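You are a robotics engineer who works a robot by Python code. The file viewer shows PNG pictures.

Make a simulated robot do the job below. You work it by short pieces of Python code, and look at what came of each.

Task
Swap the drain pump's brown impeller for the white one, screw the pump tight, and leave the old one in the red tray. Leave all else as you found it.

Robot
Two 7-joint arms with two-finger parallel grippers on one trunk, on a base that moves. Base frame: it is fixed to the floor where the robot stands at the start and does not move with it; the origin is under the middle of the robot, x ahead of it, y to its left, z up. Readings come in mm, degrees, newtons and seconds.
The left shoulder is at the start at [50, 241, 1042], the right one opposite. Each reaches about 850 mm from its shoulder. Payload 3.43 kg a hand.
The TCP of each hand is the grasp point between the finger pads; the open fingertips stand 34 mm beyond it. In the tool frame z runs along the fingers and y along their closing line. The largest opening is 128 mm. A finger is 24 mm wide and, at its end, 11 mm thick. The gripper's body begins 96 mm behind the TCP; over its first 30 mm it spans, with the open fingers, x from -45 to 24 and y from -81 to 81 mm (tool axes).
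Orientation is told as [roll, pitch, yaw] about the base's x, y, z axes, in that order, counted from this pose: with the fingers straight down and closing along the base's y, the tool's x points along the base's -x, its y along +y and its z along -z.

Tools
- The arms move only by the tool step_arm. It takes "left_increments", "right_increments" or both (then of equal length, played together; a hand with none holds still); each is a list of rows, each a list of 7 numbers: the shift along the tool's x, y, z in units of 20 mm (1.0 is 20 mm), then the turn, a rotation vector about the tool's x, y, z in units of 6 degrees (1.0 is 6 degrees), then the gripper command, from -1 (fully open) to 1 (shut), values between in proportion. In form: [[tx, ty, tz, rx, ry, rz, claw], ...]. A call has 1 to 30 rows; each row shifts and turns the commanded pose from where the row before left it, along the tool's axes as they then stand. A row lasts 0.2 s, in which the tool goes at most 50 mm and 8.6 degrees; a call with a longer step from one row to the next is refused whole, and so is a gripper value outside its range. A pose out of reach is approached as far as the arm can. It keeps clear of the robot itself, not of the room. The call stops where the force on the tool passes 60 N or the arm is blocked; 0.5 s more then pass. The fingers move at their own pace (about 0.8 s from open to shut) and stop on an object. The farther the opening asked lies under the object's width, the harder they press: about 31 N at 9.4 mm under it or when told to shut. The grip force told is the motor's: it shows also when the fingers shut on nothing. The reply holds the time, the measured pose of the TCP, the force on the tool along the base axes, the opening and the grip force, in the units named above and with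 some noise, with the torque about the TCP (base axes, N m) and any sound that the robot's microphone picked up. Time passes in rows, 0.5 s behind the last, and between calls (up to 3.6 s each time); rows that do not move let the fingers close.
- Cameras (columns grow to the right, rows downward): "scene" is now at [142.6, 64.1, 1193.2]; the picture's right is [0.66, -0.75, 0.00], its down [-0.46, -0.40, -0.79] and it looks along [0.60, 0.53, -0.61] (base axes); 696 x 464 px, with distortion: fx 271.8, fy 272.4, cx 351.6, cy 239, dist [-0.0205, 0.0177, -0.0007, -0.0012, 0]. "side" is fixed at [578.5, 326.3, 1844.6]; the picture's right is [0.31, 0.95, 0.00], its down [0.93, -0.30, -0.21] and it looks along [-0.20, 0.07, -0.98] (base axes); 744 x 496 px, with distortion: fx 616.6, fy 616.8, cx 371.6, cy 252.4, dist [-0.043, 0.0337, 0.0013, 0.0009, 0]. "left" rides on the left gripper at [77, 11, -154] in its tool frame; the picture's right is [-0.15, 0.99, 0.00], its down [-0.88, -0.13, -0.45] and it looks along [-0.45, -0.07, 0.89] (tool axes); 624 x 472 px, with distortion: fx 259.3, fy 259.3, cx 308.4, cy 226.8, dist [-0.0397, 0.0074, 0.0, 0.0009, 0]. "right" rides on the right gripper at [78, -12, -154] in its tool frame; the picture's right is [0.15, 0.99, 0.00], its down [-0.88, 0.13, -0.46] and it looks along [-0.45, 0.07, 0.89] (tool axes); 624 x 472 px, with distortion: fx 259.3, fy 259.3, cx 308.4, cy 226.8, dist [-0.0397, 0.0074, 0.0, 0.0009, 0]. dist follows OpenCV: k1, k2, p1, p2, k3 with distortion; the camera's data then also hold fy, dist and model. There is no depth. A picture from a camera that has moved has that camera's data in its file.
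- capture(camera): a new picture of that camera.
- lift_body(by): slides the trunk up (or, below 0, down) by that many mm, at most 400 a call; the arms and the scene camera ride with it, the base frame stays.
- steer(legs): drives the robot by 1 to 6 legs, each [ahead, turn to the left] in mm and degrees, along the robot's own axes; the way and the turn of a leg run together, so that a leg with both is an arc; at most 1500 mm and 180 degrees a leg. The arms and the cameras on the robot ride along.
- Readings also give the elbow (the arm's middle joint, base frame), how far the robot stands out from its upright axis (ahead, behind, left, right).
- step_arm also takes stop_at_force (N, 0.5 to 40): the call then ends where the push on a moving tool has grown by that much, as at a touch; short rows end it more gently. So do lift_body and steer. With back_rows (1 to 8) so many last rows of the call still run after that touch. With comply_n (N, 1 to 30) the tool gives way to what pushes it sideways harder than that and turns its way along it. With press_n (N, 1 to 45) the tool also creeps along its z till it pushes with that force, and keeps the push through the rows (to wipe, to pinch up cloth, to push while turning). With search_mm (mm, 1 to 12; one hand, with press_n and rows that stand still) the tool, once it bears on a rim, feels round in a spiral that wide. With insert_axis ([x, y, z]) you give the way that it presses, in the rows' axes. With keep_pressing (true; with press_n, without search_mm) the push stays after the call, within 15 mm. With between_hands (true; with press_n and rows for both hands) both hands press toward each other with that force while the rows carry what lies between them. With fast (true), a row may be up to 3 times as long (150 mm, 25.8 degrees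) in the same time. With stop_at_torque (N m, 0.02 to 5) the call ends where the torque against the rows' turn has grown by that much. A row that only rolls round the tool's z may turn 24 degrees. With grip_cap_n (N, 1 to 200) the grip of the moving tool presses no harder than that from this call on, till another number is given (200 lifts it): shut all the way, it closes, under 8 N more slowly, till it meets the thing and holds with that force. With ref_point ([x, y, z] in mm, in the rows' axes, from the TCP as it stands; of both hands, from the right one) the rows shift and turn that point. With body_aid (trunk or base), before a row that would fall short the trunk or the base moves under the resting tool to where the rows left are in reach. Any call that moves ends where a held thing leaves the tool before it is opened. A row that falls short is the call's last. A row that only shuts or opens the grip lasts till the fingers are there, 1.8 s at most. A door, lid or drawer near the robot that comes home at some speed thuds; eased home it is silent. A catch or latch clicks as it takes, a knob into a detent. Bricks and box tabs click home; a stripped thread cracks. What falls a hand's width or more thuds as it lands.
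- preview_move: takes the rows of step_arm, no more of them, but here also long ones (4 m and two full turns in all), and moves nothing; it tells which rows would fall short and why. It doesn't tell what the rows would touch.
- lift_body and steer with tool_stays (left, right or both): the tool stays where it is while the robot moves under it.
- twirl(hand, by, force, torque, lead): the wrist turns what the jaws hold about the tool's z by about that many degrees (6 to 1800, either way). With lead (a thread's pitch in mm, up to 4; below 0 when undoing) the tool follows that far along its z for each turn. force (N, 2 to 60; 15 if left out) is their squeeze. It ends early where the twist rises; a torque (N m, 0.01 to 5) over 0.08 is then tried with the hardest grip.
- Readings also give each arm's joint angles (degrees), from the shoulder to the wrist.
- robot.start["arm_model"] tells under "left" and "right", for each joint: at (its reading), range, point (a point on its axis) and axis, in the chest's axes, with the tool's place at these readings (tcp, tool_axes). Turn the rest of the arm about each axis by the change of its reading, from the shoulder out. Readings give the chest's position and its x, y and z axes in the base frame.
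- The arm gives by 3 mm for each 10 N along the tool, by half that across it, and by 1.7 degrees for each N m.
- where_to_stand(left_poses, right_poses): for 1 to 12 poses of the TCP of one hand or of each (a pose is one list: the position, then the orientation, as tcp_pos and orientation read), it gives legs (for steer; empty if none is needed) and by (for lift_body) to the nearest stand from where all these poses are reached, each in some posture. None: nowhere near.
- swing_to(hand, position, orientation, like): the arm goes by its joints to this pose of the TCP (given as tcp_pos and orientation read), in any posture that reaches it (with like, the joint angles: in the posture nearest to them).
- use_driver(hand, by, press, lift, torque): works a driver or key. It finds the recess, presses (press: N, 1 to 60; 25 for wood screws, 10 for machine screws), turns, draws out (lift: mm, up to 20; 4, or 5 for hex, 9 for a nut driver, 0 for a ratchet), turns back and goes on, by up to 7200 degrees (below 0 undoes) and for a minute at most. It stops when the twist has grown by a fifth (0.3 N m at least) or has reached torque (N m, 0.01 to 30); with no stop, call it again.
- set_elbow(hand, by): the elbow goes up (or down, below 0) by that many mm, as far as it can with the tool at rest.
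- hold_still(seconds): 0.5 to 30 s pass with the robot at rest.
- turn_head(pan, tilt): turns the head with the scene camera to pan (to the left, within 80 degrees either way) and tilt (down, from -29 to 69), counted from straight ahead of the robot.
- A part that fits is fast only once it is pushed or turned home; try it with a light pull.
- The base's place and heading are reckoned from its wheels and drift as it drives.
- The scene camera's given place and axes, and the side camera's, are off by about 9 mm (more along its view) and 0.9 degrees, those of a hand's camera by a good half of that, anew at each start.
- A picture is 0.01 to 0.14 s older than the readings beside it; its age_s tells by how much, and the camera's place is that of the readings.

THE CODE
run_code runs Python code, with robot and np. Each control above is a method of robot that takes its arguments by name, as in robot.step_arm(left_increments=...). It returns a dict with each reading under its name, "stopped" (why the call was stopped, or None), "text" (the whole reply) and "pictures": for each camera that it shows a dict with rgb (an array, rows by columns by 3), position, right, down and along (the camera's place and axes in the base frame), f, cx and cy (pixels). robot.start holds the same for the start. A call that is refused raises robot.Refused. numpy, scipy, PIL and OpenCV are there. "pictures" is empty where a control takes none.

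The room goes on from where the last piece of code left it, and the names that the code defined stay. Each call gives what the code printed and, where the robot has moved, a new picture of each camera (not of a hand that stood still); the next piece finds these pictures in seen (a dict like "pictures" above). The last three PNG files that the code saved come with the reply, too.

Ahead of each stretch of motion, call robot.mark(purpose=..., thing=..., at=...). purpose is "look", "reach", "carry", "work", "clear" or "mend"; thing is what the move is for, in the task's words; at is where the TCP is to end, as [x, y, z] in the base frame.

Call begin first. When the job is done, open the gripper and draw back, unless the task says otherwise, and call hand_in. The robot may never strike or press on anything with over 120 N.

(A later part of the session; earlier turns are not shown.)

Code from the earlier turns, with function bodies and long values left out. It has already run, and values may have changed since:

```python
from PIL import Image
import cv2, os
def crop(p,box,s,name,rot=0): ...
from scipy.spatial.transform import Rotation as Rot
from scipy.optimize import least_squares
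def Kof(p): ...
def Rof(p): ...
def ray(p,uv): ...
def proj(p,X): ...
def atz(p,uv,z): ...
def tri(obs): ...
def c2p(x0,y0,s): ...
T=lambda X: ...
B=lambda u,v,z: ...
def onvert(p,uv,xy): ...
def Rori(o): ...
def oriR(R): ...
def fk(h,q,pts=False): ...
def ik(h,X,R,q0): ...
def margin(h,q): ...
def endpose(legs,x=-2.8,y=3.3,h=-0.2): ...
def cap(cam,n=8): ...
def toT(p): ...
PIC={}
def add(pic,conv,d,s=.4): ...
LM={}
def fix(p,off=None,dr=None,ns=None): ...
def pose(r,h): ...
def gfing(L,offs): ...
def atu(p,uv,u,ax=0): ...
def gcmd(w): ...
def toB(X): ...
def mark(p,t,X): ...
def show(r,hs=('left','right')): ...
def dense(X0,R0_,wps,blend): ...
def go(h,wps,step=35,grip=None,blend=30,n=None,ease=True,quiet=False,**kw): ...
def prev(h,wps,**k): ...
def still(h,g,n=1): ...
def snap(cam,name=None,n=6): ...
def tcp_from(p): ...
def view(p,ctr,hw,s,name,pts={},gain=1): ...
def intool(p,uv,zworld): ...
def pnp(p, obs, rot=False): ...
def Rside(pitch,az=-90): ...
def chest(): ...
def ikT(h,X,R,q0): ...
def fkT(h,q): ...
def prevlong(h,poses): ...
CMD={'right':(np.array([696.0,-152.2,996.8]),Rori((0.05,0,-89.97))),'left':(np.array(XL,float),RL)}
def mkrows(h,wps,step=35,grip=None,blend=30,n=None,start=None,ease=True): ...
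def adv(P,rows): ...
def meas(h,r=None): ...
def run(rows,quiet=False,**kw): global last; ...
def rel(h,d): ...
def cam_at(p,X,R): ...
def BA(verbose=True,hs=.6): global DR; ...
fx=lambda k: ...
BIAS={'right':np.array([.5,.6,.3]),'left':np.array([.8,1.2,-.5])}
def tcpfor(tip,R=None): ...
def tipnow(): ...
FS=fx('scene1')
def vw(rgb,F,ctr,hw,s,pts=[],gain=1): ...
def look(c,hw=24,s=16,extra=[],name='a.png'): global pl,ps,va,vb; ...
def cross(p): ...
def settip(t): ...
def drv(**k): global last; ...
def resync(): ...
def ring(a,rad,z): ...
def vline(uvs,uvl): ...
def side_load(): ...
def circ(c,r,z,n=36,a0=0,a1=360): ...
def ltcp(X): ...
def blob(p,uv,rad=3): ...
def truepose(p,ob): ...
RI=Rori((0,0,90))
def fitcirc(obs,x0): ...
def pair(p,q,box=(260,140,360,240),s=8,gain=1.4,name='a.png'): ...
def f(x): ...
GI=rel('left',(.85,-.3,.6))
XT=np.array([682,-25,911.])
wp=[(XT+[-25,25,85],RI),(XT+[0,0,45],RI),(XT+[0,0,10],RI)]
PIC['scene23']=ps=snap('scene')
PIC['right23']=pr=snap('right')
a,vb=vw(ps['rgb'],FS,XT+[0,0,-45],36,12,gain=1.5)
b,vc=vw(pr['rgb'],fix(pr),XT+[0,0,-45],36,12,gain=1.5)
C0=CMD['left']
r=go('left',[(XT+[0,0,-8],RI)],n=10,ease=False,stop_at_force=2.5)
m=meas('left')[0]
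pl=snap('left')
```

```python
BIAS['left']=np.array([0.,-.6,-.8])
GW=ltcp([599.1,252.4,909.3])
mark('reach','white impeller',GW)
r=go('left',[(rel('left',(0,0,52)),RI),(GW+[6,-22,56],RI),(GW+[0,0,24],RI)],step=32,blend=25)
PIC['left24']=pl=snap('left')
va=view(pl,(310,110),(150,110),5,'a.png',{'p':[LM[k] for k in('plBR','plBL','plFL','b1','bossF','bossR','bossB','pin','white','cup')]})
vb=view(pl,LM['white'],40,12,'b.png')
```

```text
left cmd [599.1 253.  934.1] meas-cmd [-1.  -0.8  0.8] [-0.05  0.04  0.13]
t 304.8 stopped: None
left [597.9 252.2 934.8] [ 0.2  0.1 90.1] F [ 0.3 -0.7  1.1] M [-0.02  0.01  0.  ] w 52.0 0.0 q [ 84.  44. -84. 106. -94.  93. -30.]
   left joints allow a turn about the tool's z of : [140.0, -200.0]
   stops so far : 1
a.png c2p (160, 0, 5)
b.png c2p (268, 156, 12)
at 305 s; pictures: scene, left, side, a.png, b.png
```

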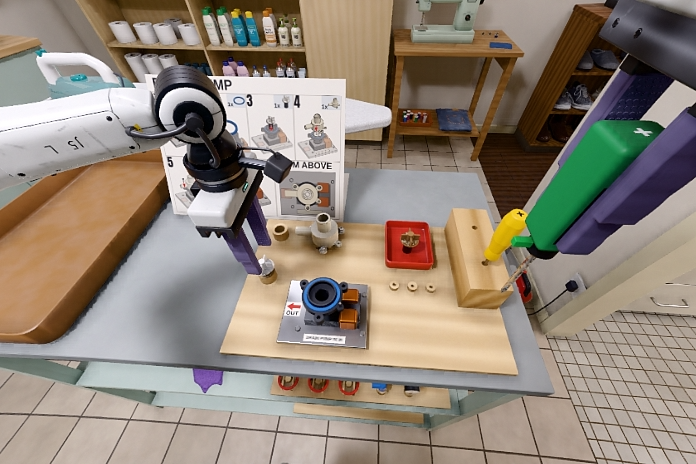

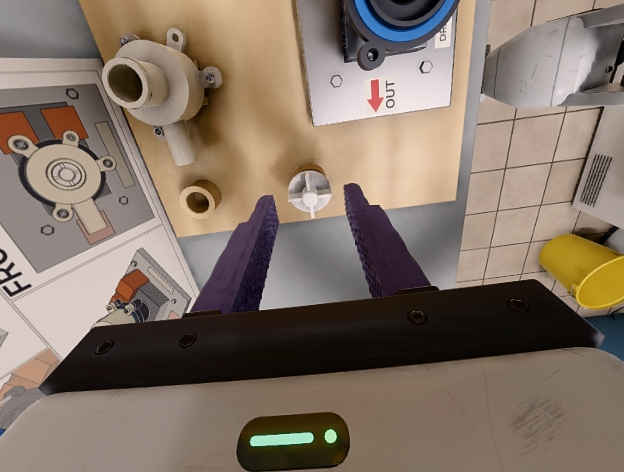

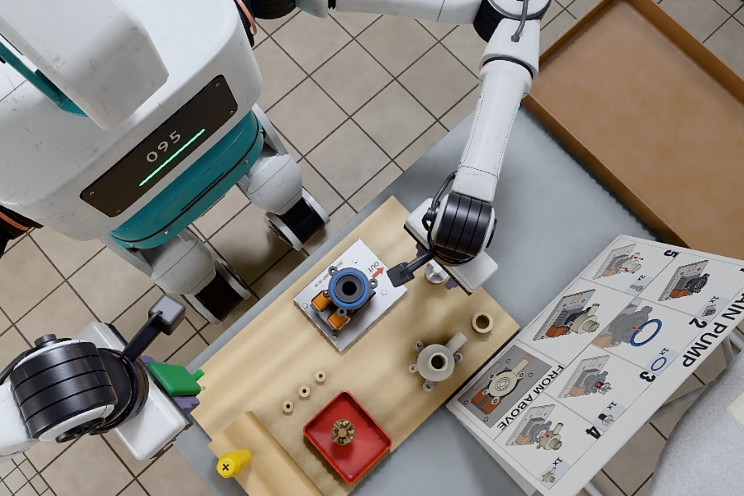

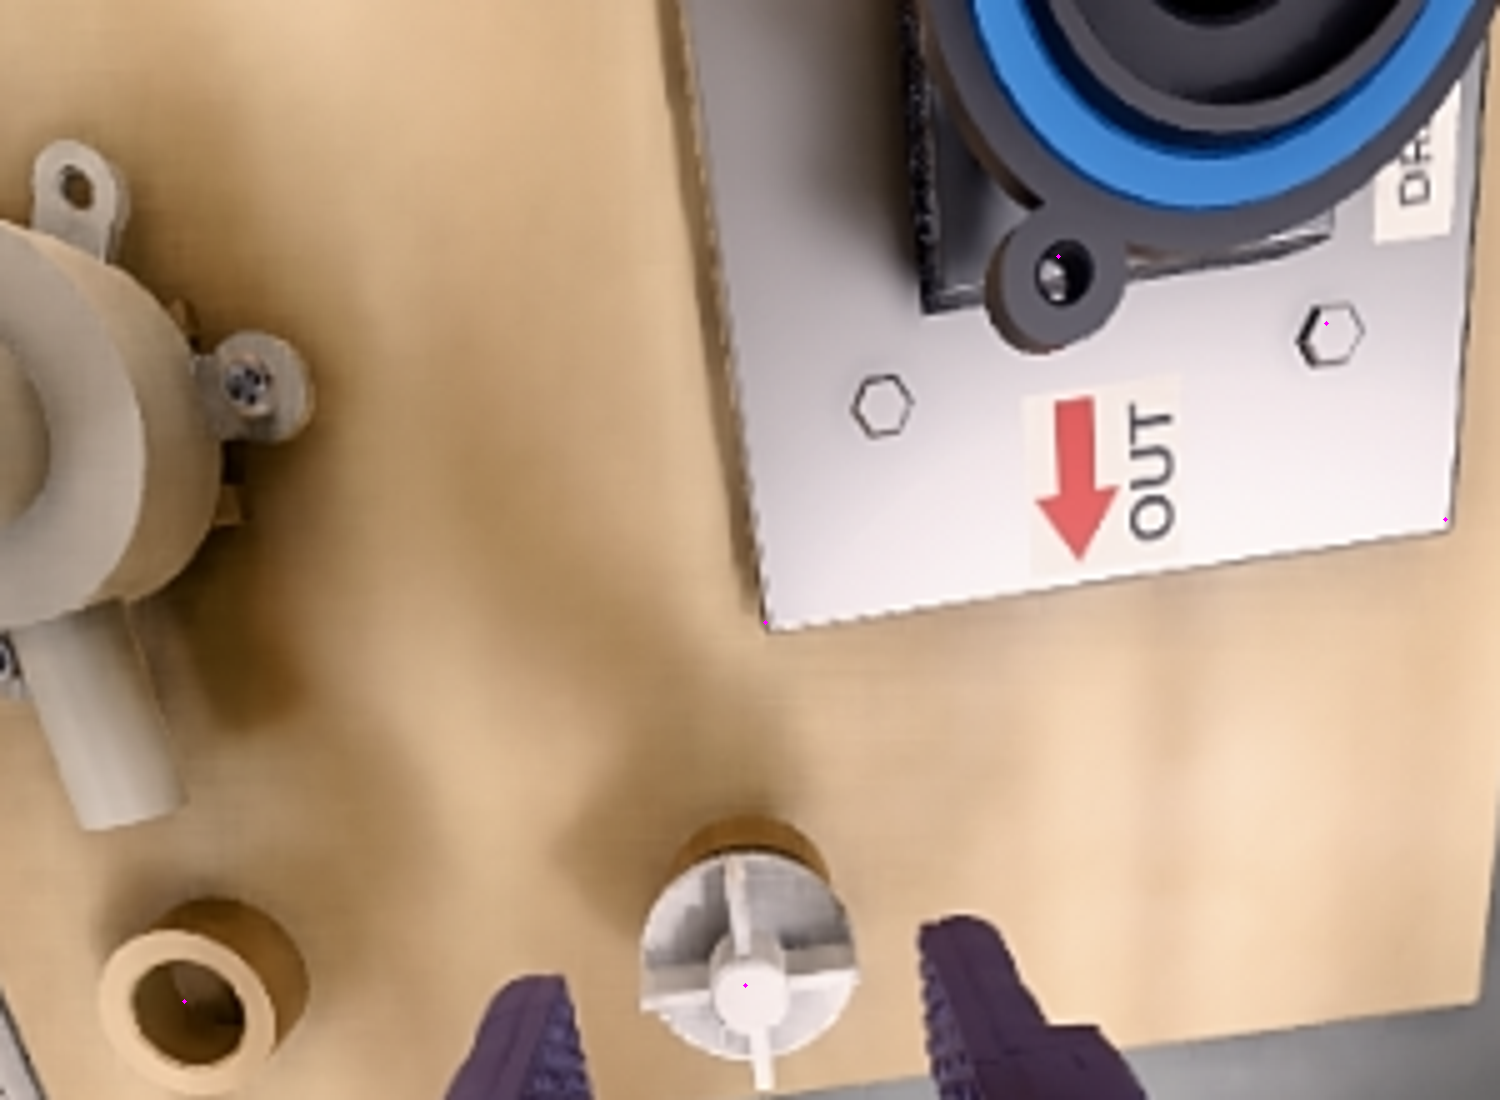

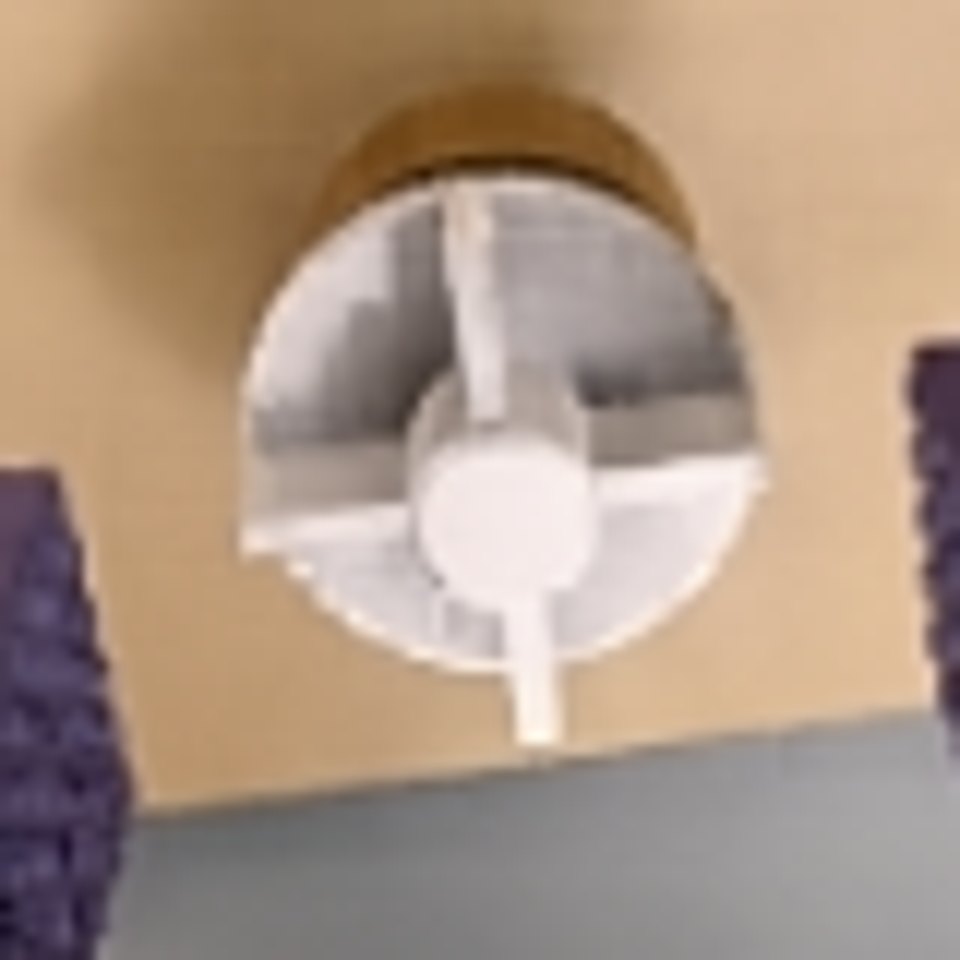

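```python
ob={k:np.array(va(*uv)) for k,uv in {'plBL':(768,632),'plFL':(1451,530),'b1':(1333,334),'bossB':(1064,272),'cup':(188,1011)}.items()}
F,Xt,Rt=truepose(pl,ob)
hubw=atz(F,vb(507,520),884.7); print('hub',hubw,Rt.T@(hubw-Xt))
def toolray(uv,z):
    p=PIC['left23']; X,R=tcp_from(p); o,d=ray(fix(p),uv); o=R.T@(o-X); d=R.T@d; return o+d*(z-o[2])/d[2]
v=c2p(260,130,8); hb=toolray(v(402,642),24.3); print('brown in grip',hb)
print('vane span brown',np.linalg.norm(toolray(v(209,660),27.3)-toolray(v(597,601),27.3)))
zz=(Rt.T@(hubw-Xt))[2]+3; a_,b_=toolray(vb(246,540),zz),toolray(vb(765,471),zz); print('white',np.linalg.norm(a_-b_),a_,b_)
tgt=hubw-Rt@np.array([hb[0],hb[1],24.8]); GW=rel('left',tgt-Xt); print(tgt-Xt)
r=go('left',[(GW,RI)],n=5)
PIC['left25']=pl=snap('left'); pair(PIC['left23'],pl,box=(260,130,360,240),s=8,gain=1)
```

```text
pnp [-0.24 -2.04 -1.25  0.06 -0.17 -0.02] 0.11 TCP [598.5  250.27 933.79] [-0.28 -0.07 90.15] minus cmd [-0.6  -2.73 -0.31]
hub [598.72 252.36 884.7 ] [-2.04  0.01 49.09]
brown in grip [-1.01  0.03 24.3 ]
vane span brown 36.25600410644986
white 36.0222093707148 [ -1.93 -18.19  52.09] [-2.27 17.83 52.09]
[  0.13   1.06 -24.29]
left cmd [599.2 254.1 909.8] meas-cmd [-2.  -0.8  0.7] [0.04 0.05 0.16]
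t 306.1 stopped: None
left [597.1 253.4 910.1] [ 0.2  0.  90.1] F [ 0.5 -0.7  0.3] M [-0.   -0.01 -0.02] w 52.0 0.1 q [ 81.  44. -85. 106. -96.  90. -30.]
   left joints allow a turn about the tool's z of : [140.0, -200.0]
   stops so far : 1
at 306 s; pictures: scene, left, side, a.png
```

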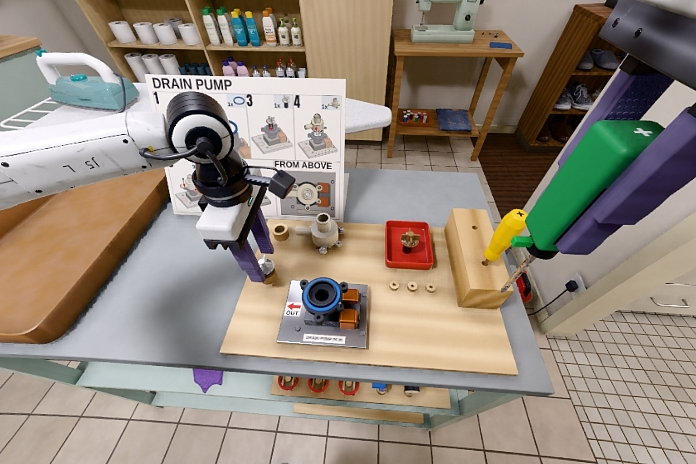

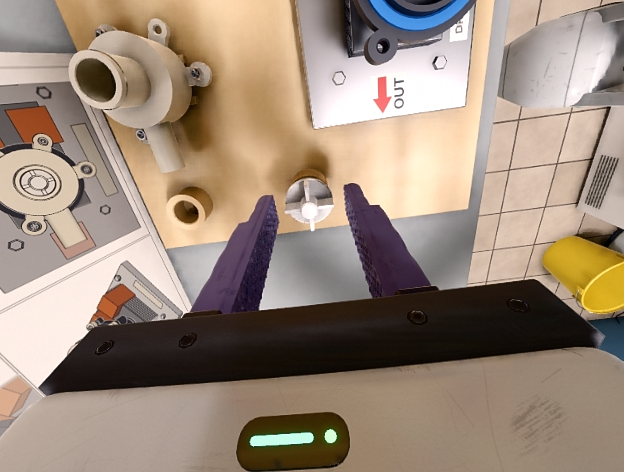

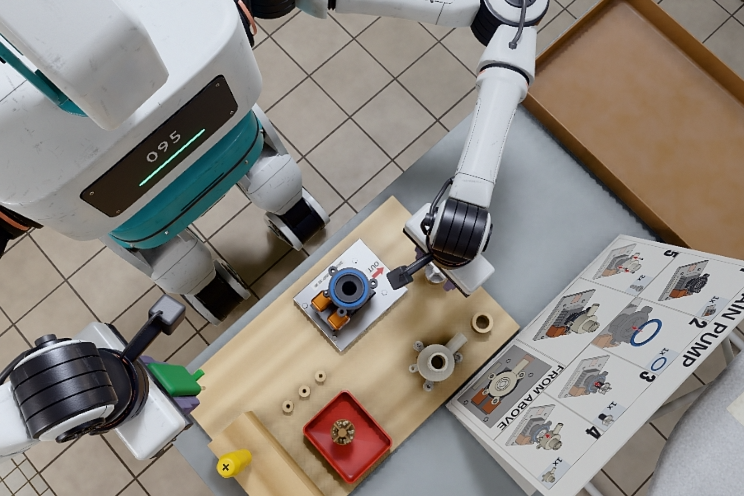

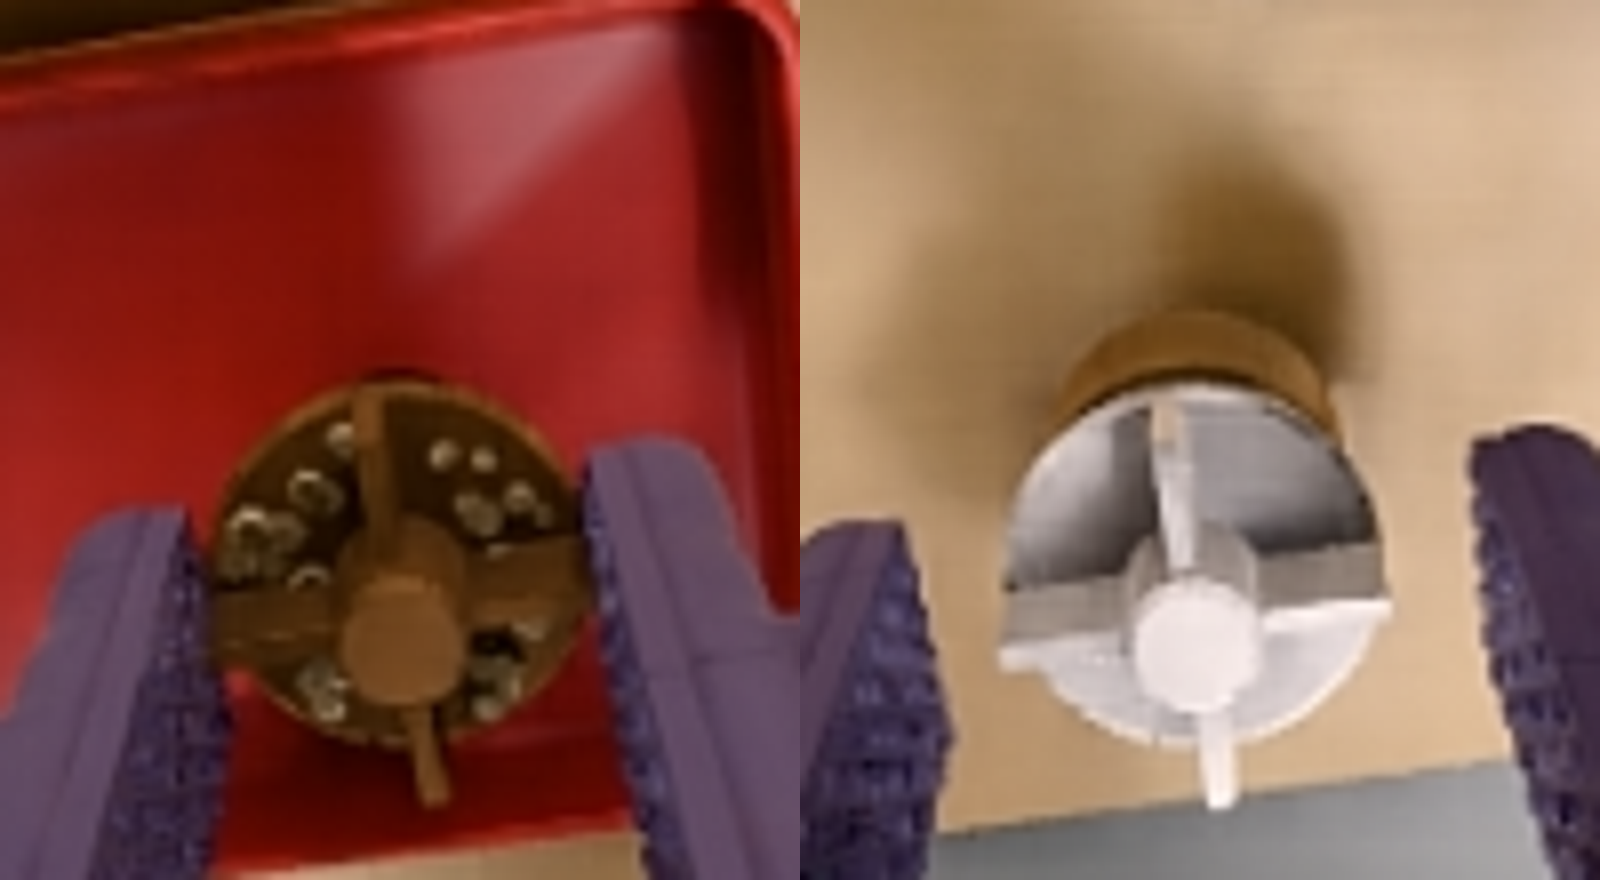

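```python
GW=rel('left',(.6,.1,.3))
r=run({'left':mkrows('left',[(GW,RI)],n=2,grip=gcmd(41))+still('left',1.,1)})
PIC['left26']=snap('left')
if 35<r['left_grip_width']<38:
    mark('carry','white impeller',GI)
    r=go('left',[(GW+[0,0,32],RI)],n=8,stop_at_force=6)
PIC['left27']=pl=snap('left'); pair(PIC['left26'],pl,box=(260,130,360,240),s=8,gain=1)
```

```text
left cmd [599.8 254.2 910.1] meas-cmd [-0.6 -1.1 -0.5] [-0.01  0.16  0.16]
t 307.5 stopped: None
left [599.1 253.  910. ] [ 0.3  0.  90.2] F [-0.  -0.3  0.1] M [0.03 0.01 0.02] w 36.0 31.0 q [ 81.  43. -85. 105. -96.  90. -30.]
   left joints allow a turn about the tool's z of : [140.0, -200.0]
   stops so far : 1
left cmd [599.8 254.2 942.1] meas-cmd [-1.  -1.1  0.5] [0.04 0.06 0.2 ]
t 309.6 stopped: None
left [598.9 252.5 943.1] [ 0.2  0.  90.1] F [ 0.4 -0.5 -0.1] M [ 0.    0.03 -0.01] w 36.0 31.6 q [ 84.  44. -83. 106. -93.  94. -30.]
   left joints allow a turn about the tool's z of : [140.0, -200.0]
   stops so far : 1
at 310 s; pictures: scene, left, side, a.png
```

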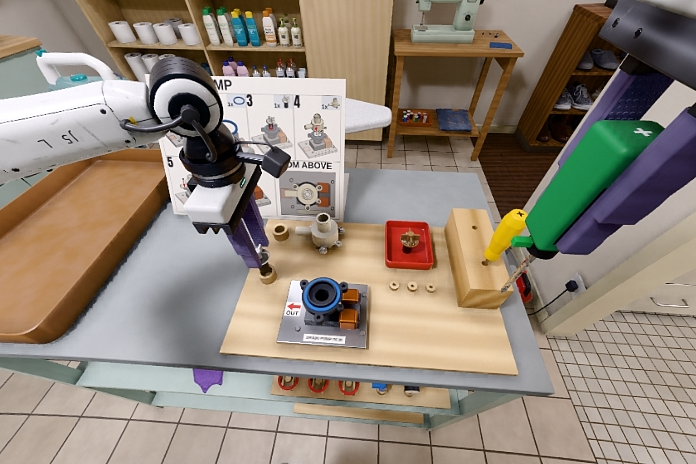

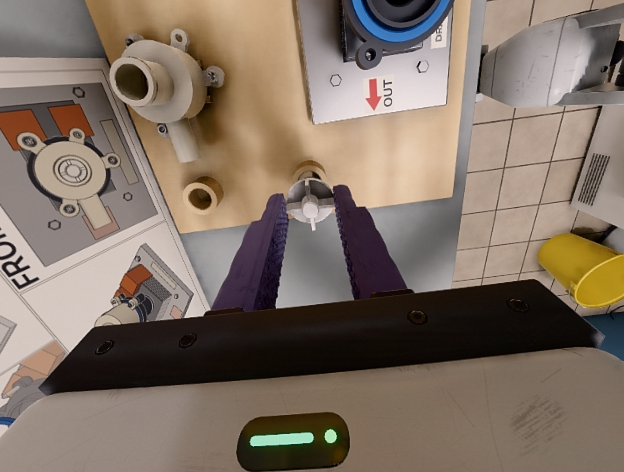

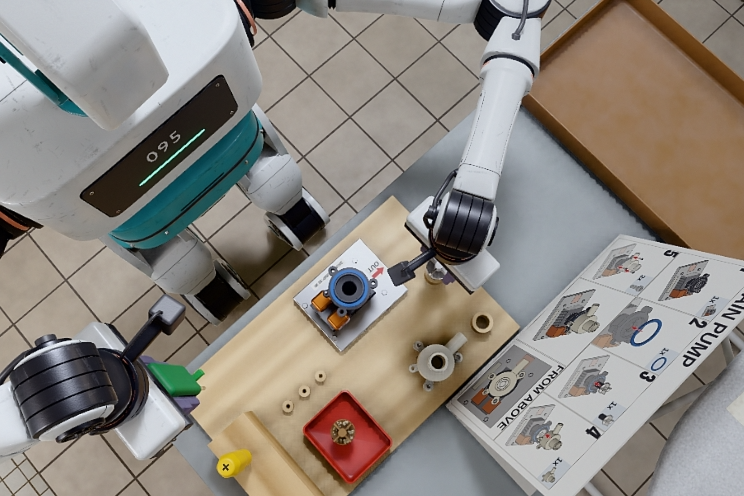

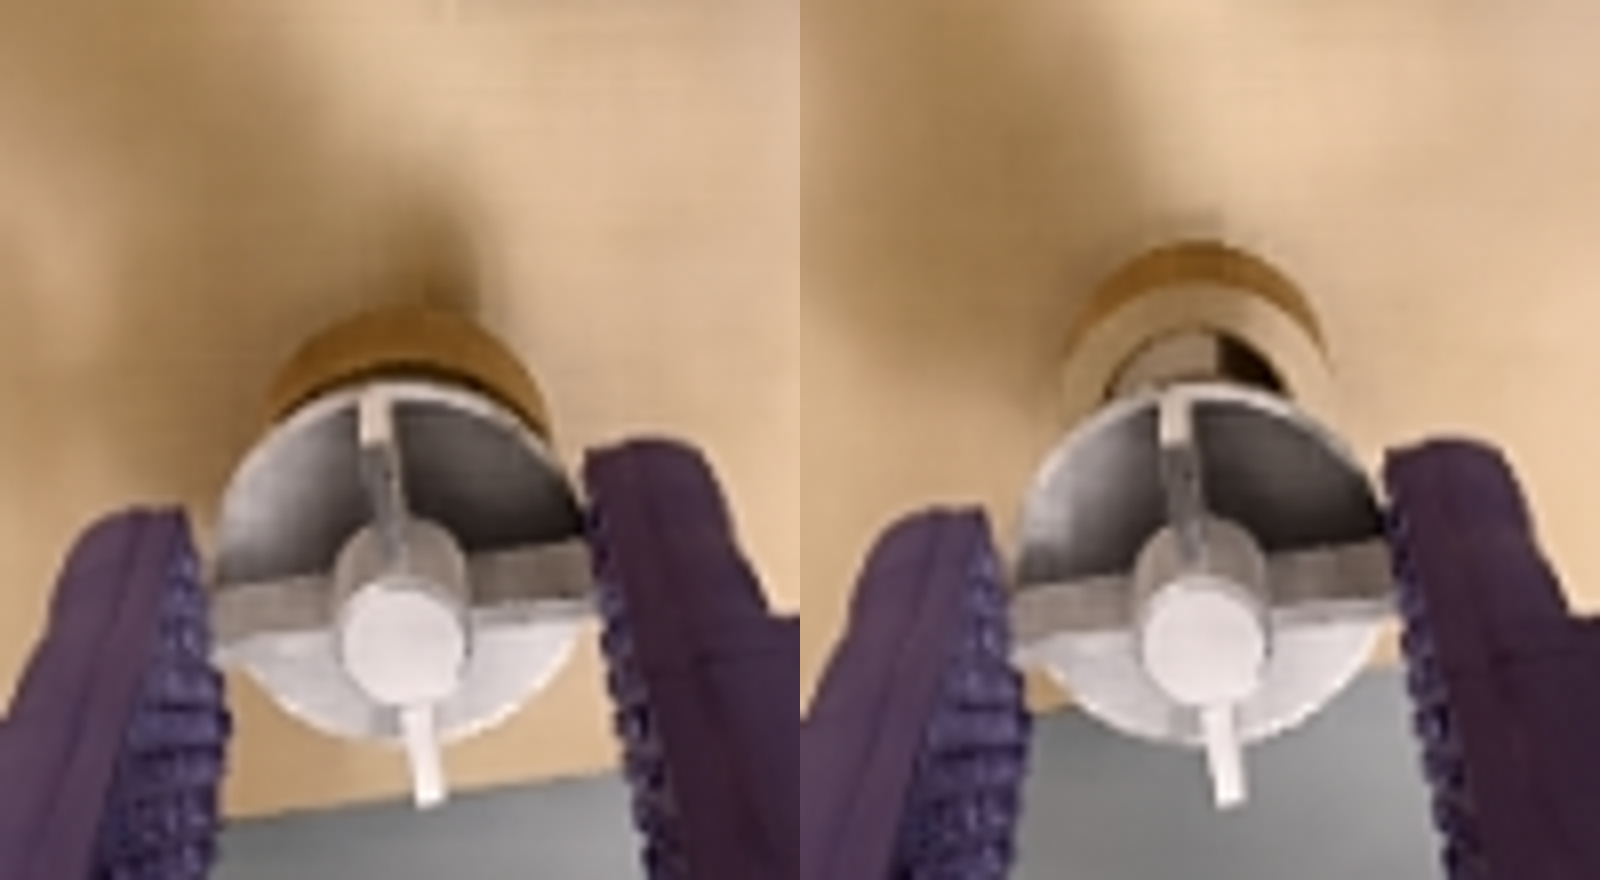

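```python
r=go('left',[(np.r_[GW[:2]+[-12,-22],1012],RI),(GI+[8,14,65],RI),(GI+[0,0,56],RI)],step=24,blend=30)
PIC['left28']=pl=snap('left'); pair(PIC['left22'],pl,box=(260,130,360,240),s=8,gain=1.3)
def track(ref,cur,uv,hw=7,sr=8):
    def g(p,x,y,h): 
        im=np.log(p['rgb'][y-h:y+h+1,x-h:x+h+1].astype(np.float32)+25); return cv2.resize(im,None,fx=8,fy=8,interpolation=cv2.INTER_CUBIC)
    x,y=int(round(uv[0])),int(round(uv[1])); R=cv2.matchTemplate(g(cur,x,y,hw+sr),g(ref,x,y,hw),cv2.TM_CCOEFF_NORMED); _,mx,_,l=cv2.minMaxLoc(R)
    return np.array(l)/8-sr,mx
def relshift(ref,cur,pts,hw=7):
    F=fix(ref); obs=[]
    for X in pts:
        uv=proj(F,X); d,mx=track(ref,cur,uv,hw); print('  ',np.round(X),d,round(mx,2))
        if mx>.8: obs.append((X,uv+d))
    def f(x):
        q=dict(F); Rr_=Rot.from_rotvec(np.radians(x[3:])).as_matrix(); c=np.array([529.1,127.4,905]); R=Rr_@Rof(F)
        q.update(position=c+Rr_@(F['position']-c)+x[:3],right=R[:,0],down=R[:,1],along=R[:,2])
        return np.r_[np.concatenate([(proj(q,X)-uv)/.15 for X,uv in obs]),x[3:]/.3]
    s=least_squares(f,np.zeros(6),loss='soft_l1'); print('hand moved by',s.x,'res',np.abs(s.fun[:-3]).max()*.15); return s.x
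PTS=[LM[k] for k in('bossR','bossF','pin','plBR','plFR','h1','b3')]
x=relshift(PIC['left22'],pl,PTS)
```

```text
left cmd [ 529.   129.3 1004.2] meas-cmd [-1.2 -1.6  1.1] [0.04 0.02 0.16]
t 312.1 stopped: None
left [ 527.3  128.4 1006. ] [ 0.2  0.  90.1] F [ 0.  -0.2 -0.3] M [0.03 0.03 0.  ] w 36.0 31.5 q [ 92.  26. -80. 112. -84.  99.  -4.]
   left joints allow a turn about the tool's z of : [160.0, -180.0]
   stops so far : 1
   [548.  94. 903.] [-0.12  0.38] 0.95
   [491. 127. 903.] [-0.38  0.38] 0.98
   [511.  96. 913.] [-0.38  0.38] 0.95
   [589.  53. 841.] [-0.12  0.88] 0.9
   [470.  53. 841.] [-0.38  0.62] 0.96
   [594.   2. 838.] [-0.12  0.88] 0.98
   [493.  59. 845.] [-0.5   0.88] 0.97
hand moved by [-0.32 -0.43  0.34 -0.19  0.08 -0.03] res 0.19415290735241797
at 312 s; pictures: scene, left, side, a.png
```

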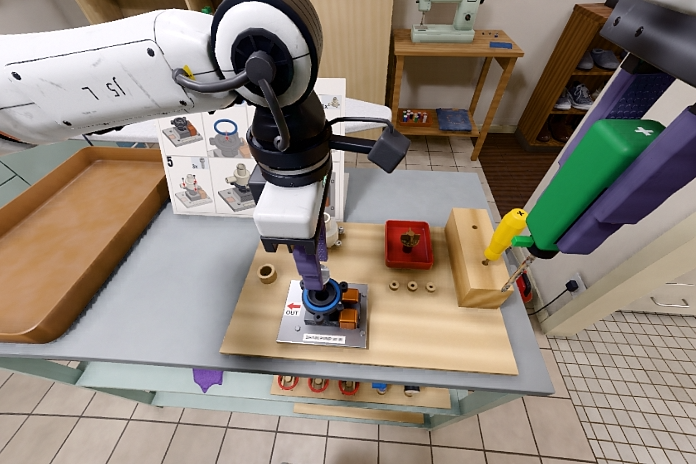

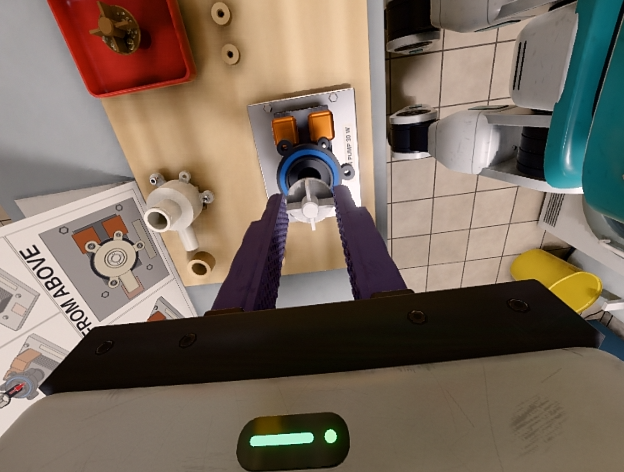

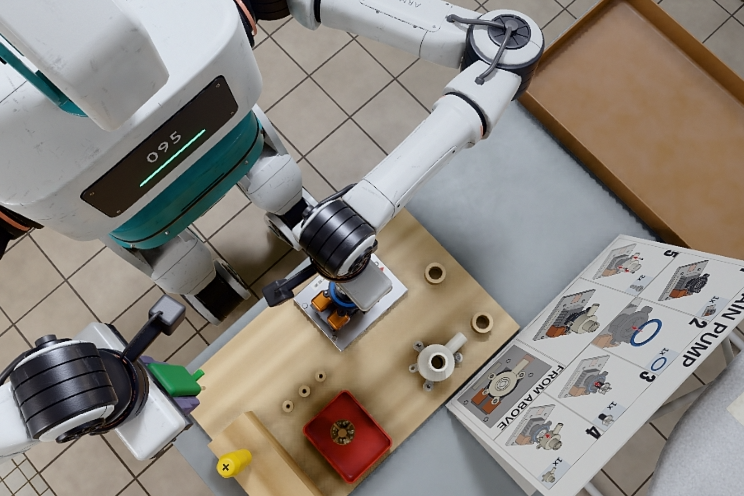

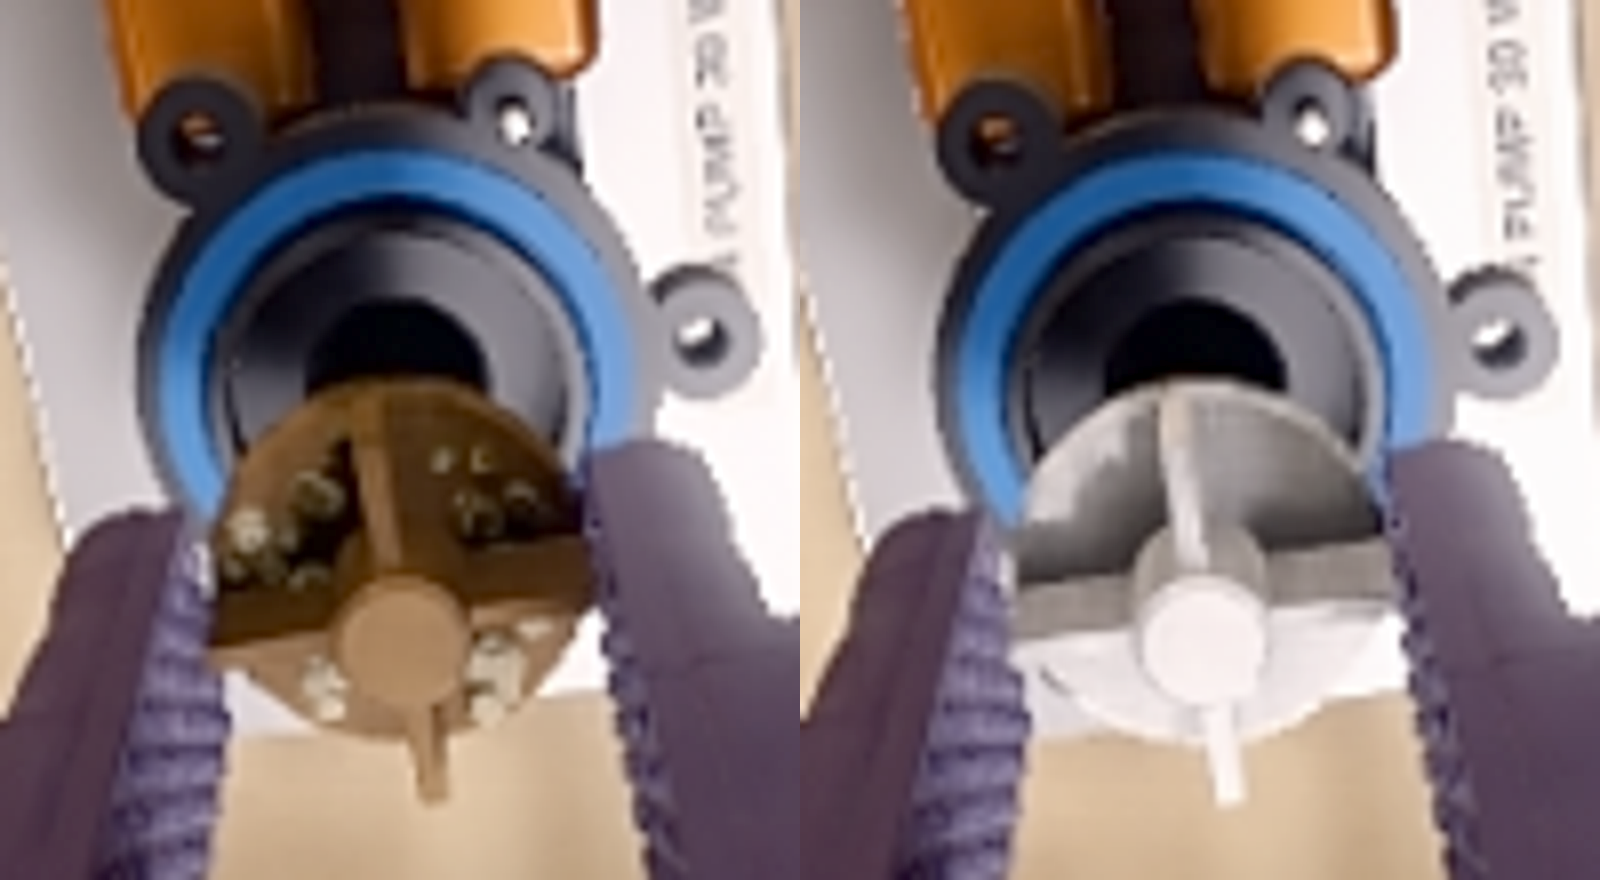

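```python
C0=rel('left',(.4,.3,0))
r=go('left',[(C0+[0,0,-12],RI),(C0+[0,0,-61],RI)],n=18,blend=0,stop_at_force=4); m=meas('left')[0]; print(m)
CMD['left']=(np.r_[C0[:2],m[2]-1.0],RI)
PIC['left29']=pl=snap('left'); pair(PIC['left21'],pl,box=(260,130,360,240),s=8,gain=1.3)
x=relshift(PIC['left21'],pl,PTS+[LM['bossB']])
```

```text
t 316.0 stopped: stopped in row 17 (left hand): the force on the tool changed by as much as was asked; the commanded pose now lies on the row's line, as far along as the tool got
left [528.2 127.5 950.9] [ 0.2  0.  90.1] F [-0.4 -0.   0.4] M [ 0.02  0.04 -0.01] w 36.0 31.4 q [ 86.  26. -85. 113. -92.  94.  -5.]
   left joints allow a turn about the tool's z of : [160.0, -180.0]
   stops so far : 1
   stopped in row 17 (left hand) : the force on the tool changed by as much as was asked; the commanded pose now lies on the row's line, as far along as the tool got
[528.63 127.78 950.2 ]
   [548.  94. 903.] [0.   0.12] 0.99
   [491. 127. 903.] [-0.75 -0.12] 0.97
   [511.  96. 913.] [-0.75  0.12] 0.95
   [589.  53. 841.] [0.5 1. ] 0.93
   [470.  53. 841.] [-1.    1.12] 0.94
   [594.   2. 838.] [0.62 1.62] 0.98
   [493.  59. 845.] [-0.62  1.  ] 0.9
   [548. 160. 903.] [-0.12 -0.5 ] 0.99
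hand moved by [-0.34 -0.56  2.06 -0.17  0.05 -0.03] res 0.12816701424372923
at 316 s; pictures: scene, left, side, a.png
```

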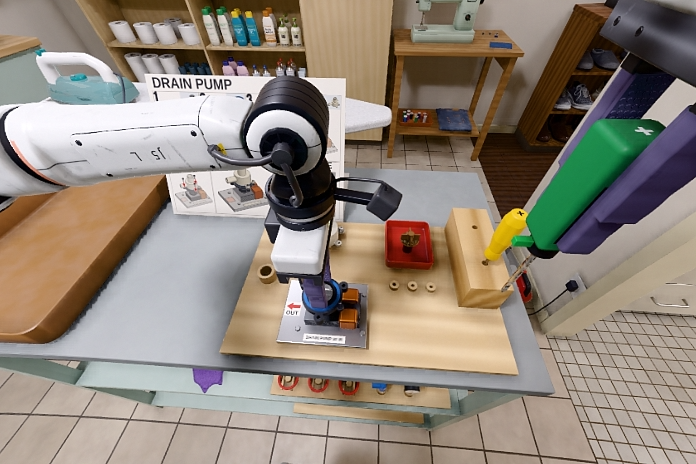

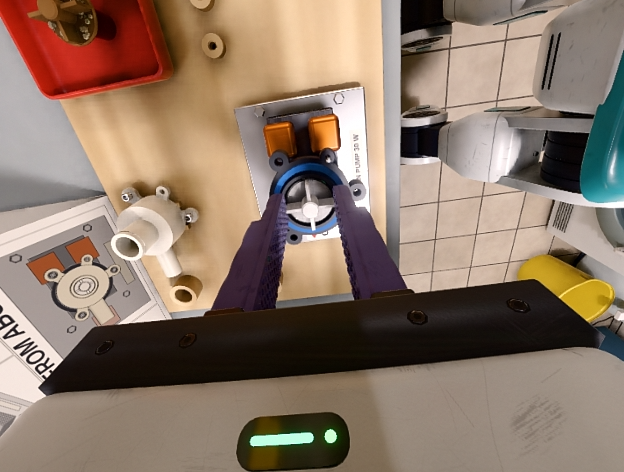

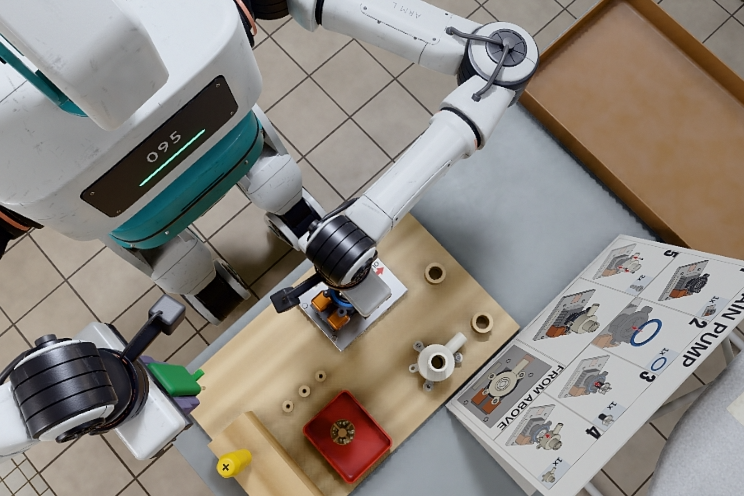

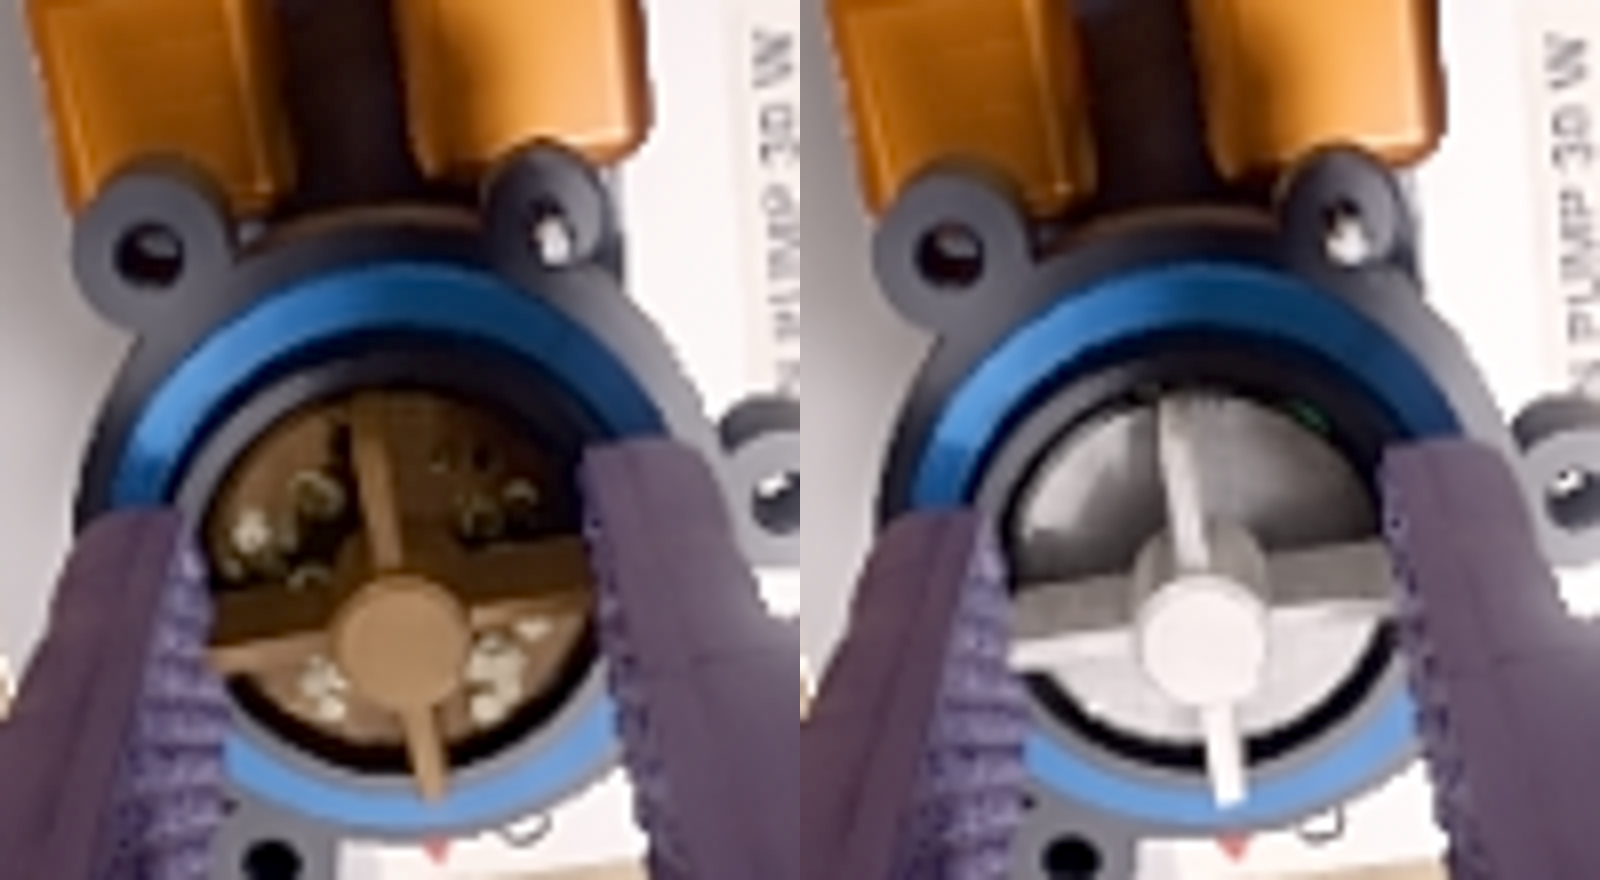

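```python
mark('work','white impeller',CMD['left'][0])
C0=CMD['left'][0].copy()
r=run({'left':mkrows('left',[(C0+[.2,.3,-5],RI)],n=4,ease=False)+still('left',1.,2)})
p1=snap('left'); x=relshift(PIC['left21'],p1,PTS[:6])
r=run({'left':mkrows('left',[(C0+[.2,.3,1.0],RI)],n=4,ease=False)+still('left',1.,3)})
p2=snap('left'); x=relshift(PIC['left21'],p2,PTS[:6])
pair(p1,p2,box=(260,130,360,240),s=8,gain=1.3)
```

```text
left cmd [529.6 129.9 944.2] meas-cmd [-0.9 -2.1  5.9] [0.08 0.08 0.22]
t 317.3 stopped: None
left [528.2 127.5 950.8] [ 0.2  0.  90.2] F [-0.8  1.5  9.6] M [0.09 0.07 0.02] w 36.0 31.5 q [ 86.  26. -85. 113. -92.  94.  -5.]
   left_mean force : [-1.22, 0.78, 9.33]
   right_mean force : [-0.1, 0.19, -3.46]
   left joints allow a turn about the tool's z of : [160.0, -180.0]
   stops so far : 1
   [548.  94. 903.] [0.   0.12] 0.98
   [491. 127. 903.] [-0.75 -0.12] 0.98
   [511.  96. 913.] [-0.62  0.25] 0.95
   [589.  53. 841.] [0.62 1.  ] 0.94
   [470.  53. 841.] [-0.88  1.25] 0.95
   [594.   2. 838.] [0.88 1.5 ] 0.98
hand moved by [-0.34 -0.6   2.13 -0.16  0.03  0.04] res 0.1651672132405935
left cmd [529.6 129.9 950.2] meas-cmd [-1.1 -1.4  1.5] [0.04 0.11 0.13]
t 318.8 stopped: None
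left [528.6 128.  952.8] [ 0.2  0.  90.1] F [-0.6 -0.6 -0.5] M [0.   0.01 0.  ] w 36.0 30.6 q [ 86.  26. -85. 113. -91.  94.  -5.]
   left_mean force : [0.12, -0.6, -0.56]
   right_mean force : [-0.13, 0.08, -3.13]
   left joints allow a turn about the tool's z of : [160.0, -180.0]
   stops so far : 1
   [548.  94. 903.] [ 0.25 -0.12] 0.99
   [491. 127. 903.] [-0.75 -0.62] 0.97
   [511.  96. 913.] [-0.62 -0.12] 0.94
   [589.  53. 841.] [0.75 1.  ] 0.97
   [470.  53. 841.] [-1.    1.25] 0.94
   [594.   2. 838.] [1.38 2.  ] 0.98
hand moved by [-0.22 -0.56  2.93 -0.26  0.03 -0.03] res 0.1178222523225827
at 319 s; pictures: scene, side, a.png
```

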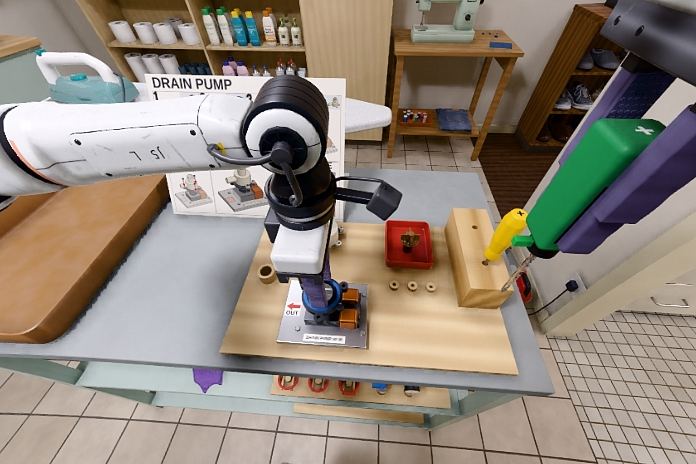

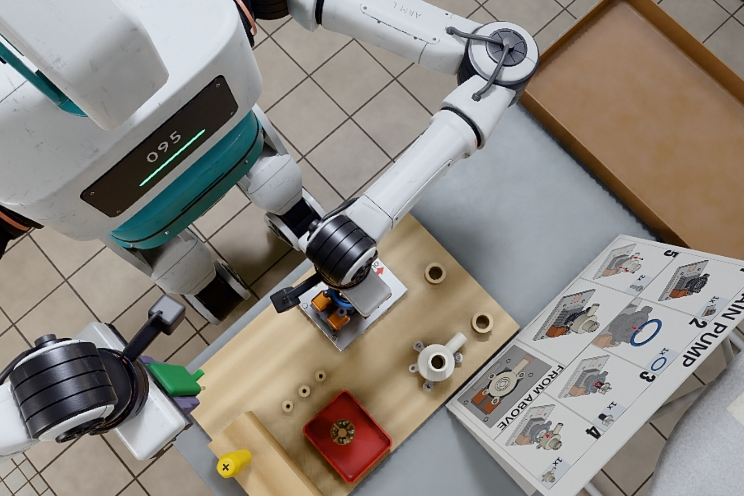

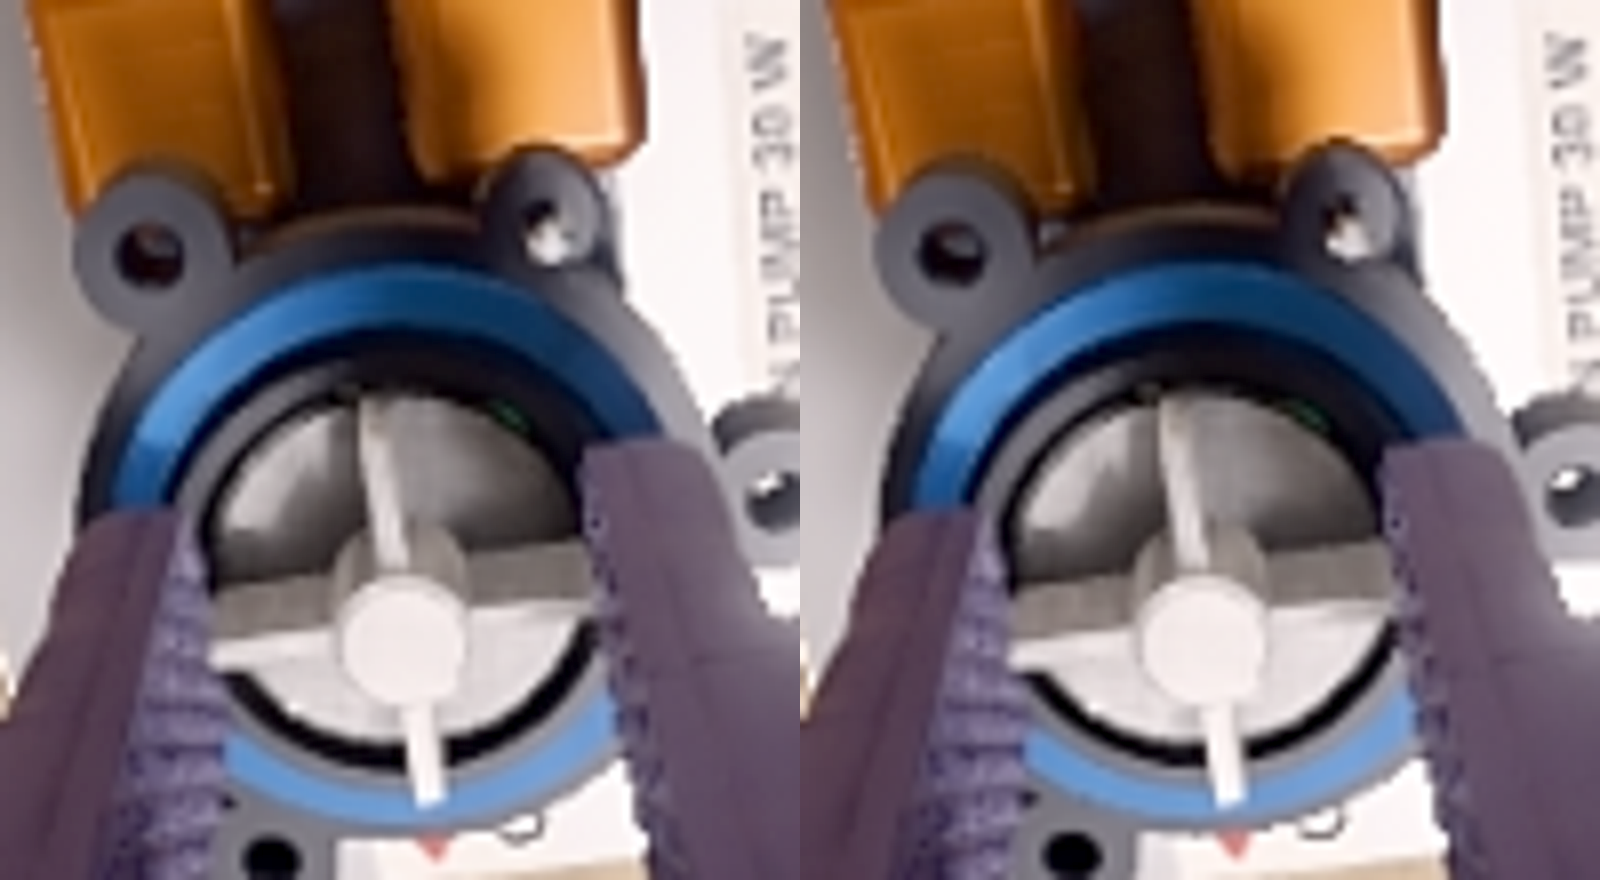

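```python
r=run({'left':mkrows('left',[(C0+[.2,.3,-12],RI)],n=6,ease=False)+still('left',1.,2)})
p1=snap('left'); x=relshift(PIC['left21'],p1,PTS[:6])
for uv in [(310,210),(313,228),(307,180),(300,185),(322,184)]: print(track(p2,p1,uv,hw=5,sr=4))
pair(p2,p1,box=(260,130,360,240),s=8,gain=1.3)
```

```text
left cmd [529.6 129.9 937.2] meas-cmd [-0.8 -1.4 13.4] [-0.19 -0.26  0.15]
t 320.5 stopped: None
left [528.1 128.5 950.6] [-0.1  0.3 90.1] F [-0.9  1.2 23.7] M [0.1  0.1  0.02] w 36.0 30.8 q [ 86.  26. -85. 113. -92.  94.  -5.]
   left_mean force : [-2.14, 0.19, 24.29]
   right_mean force : [0.45, -0.2, -3.7]
   left joints allow a turn about the tool's z of : [160.0, -180.0]
   stops so far : 1
   [548.  94. 903.] [1.12 0.62] 0.94
   [491. 127. 903.] [0.12 0.38] 0.98
   [511.  96. 913.] [0.38 0.88] 0.96
   [589.  53. 841.] [1.5  1.38] 0.96
   [470.  53. 841.] [0.12 1.75] 0.95
   [594.   2. 838.] [2.   2.12] 0.98
hand moved by [ 0.35 -1.13  2.17 -0.15 -0.04  0.05] res 0.09626269803186462
(array([0.  , 0.12]), 0.9508272409439087)
(array([0.  , 1.12]), 0.9820975661277771)
(array([0.38, 0.38]), 0.9524298906326294)
(array([0.  , 0.62]), 0.9078940153121948)
(array([-0.12,  0.12]), 0.9729666113853455)
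at 321 s; pictures: scene, side, a.png
```

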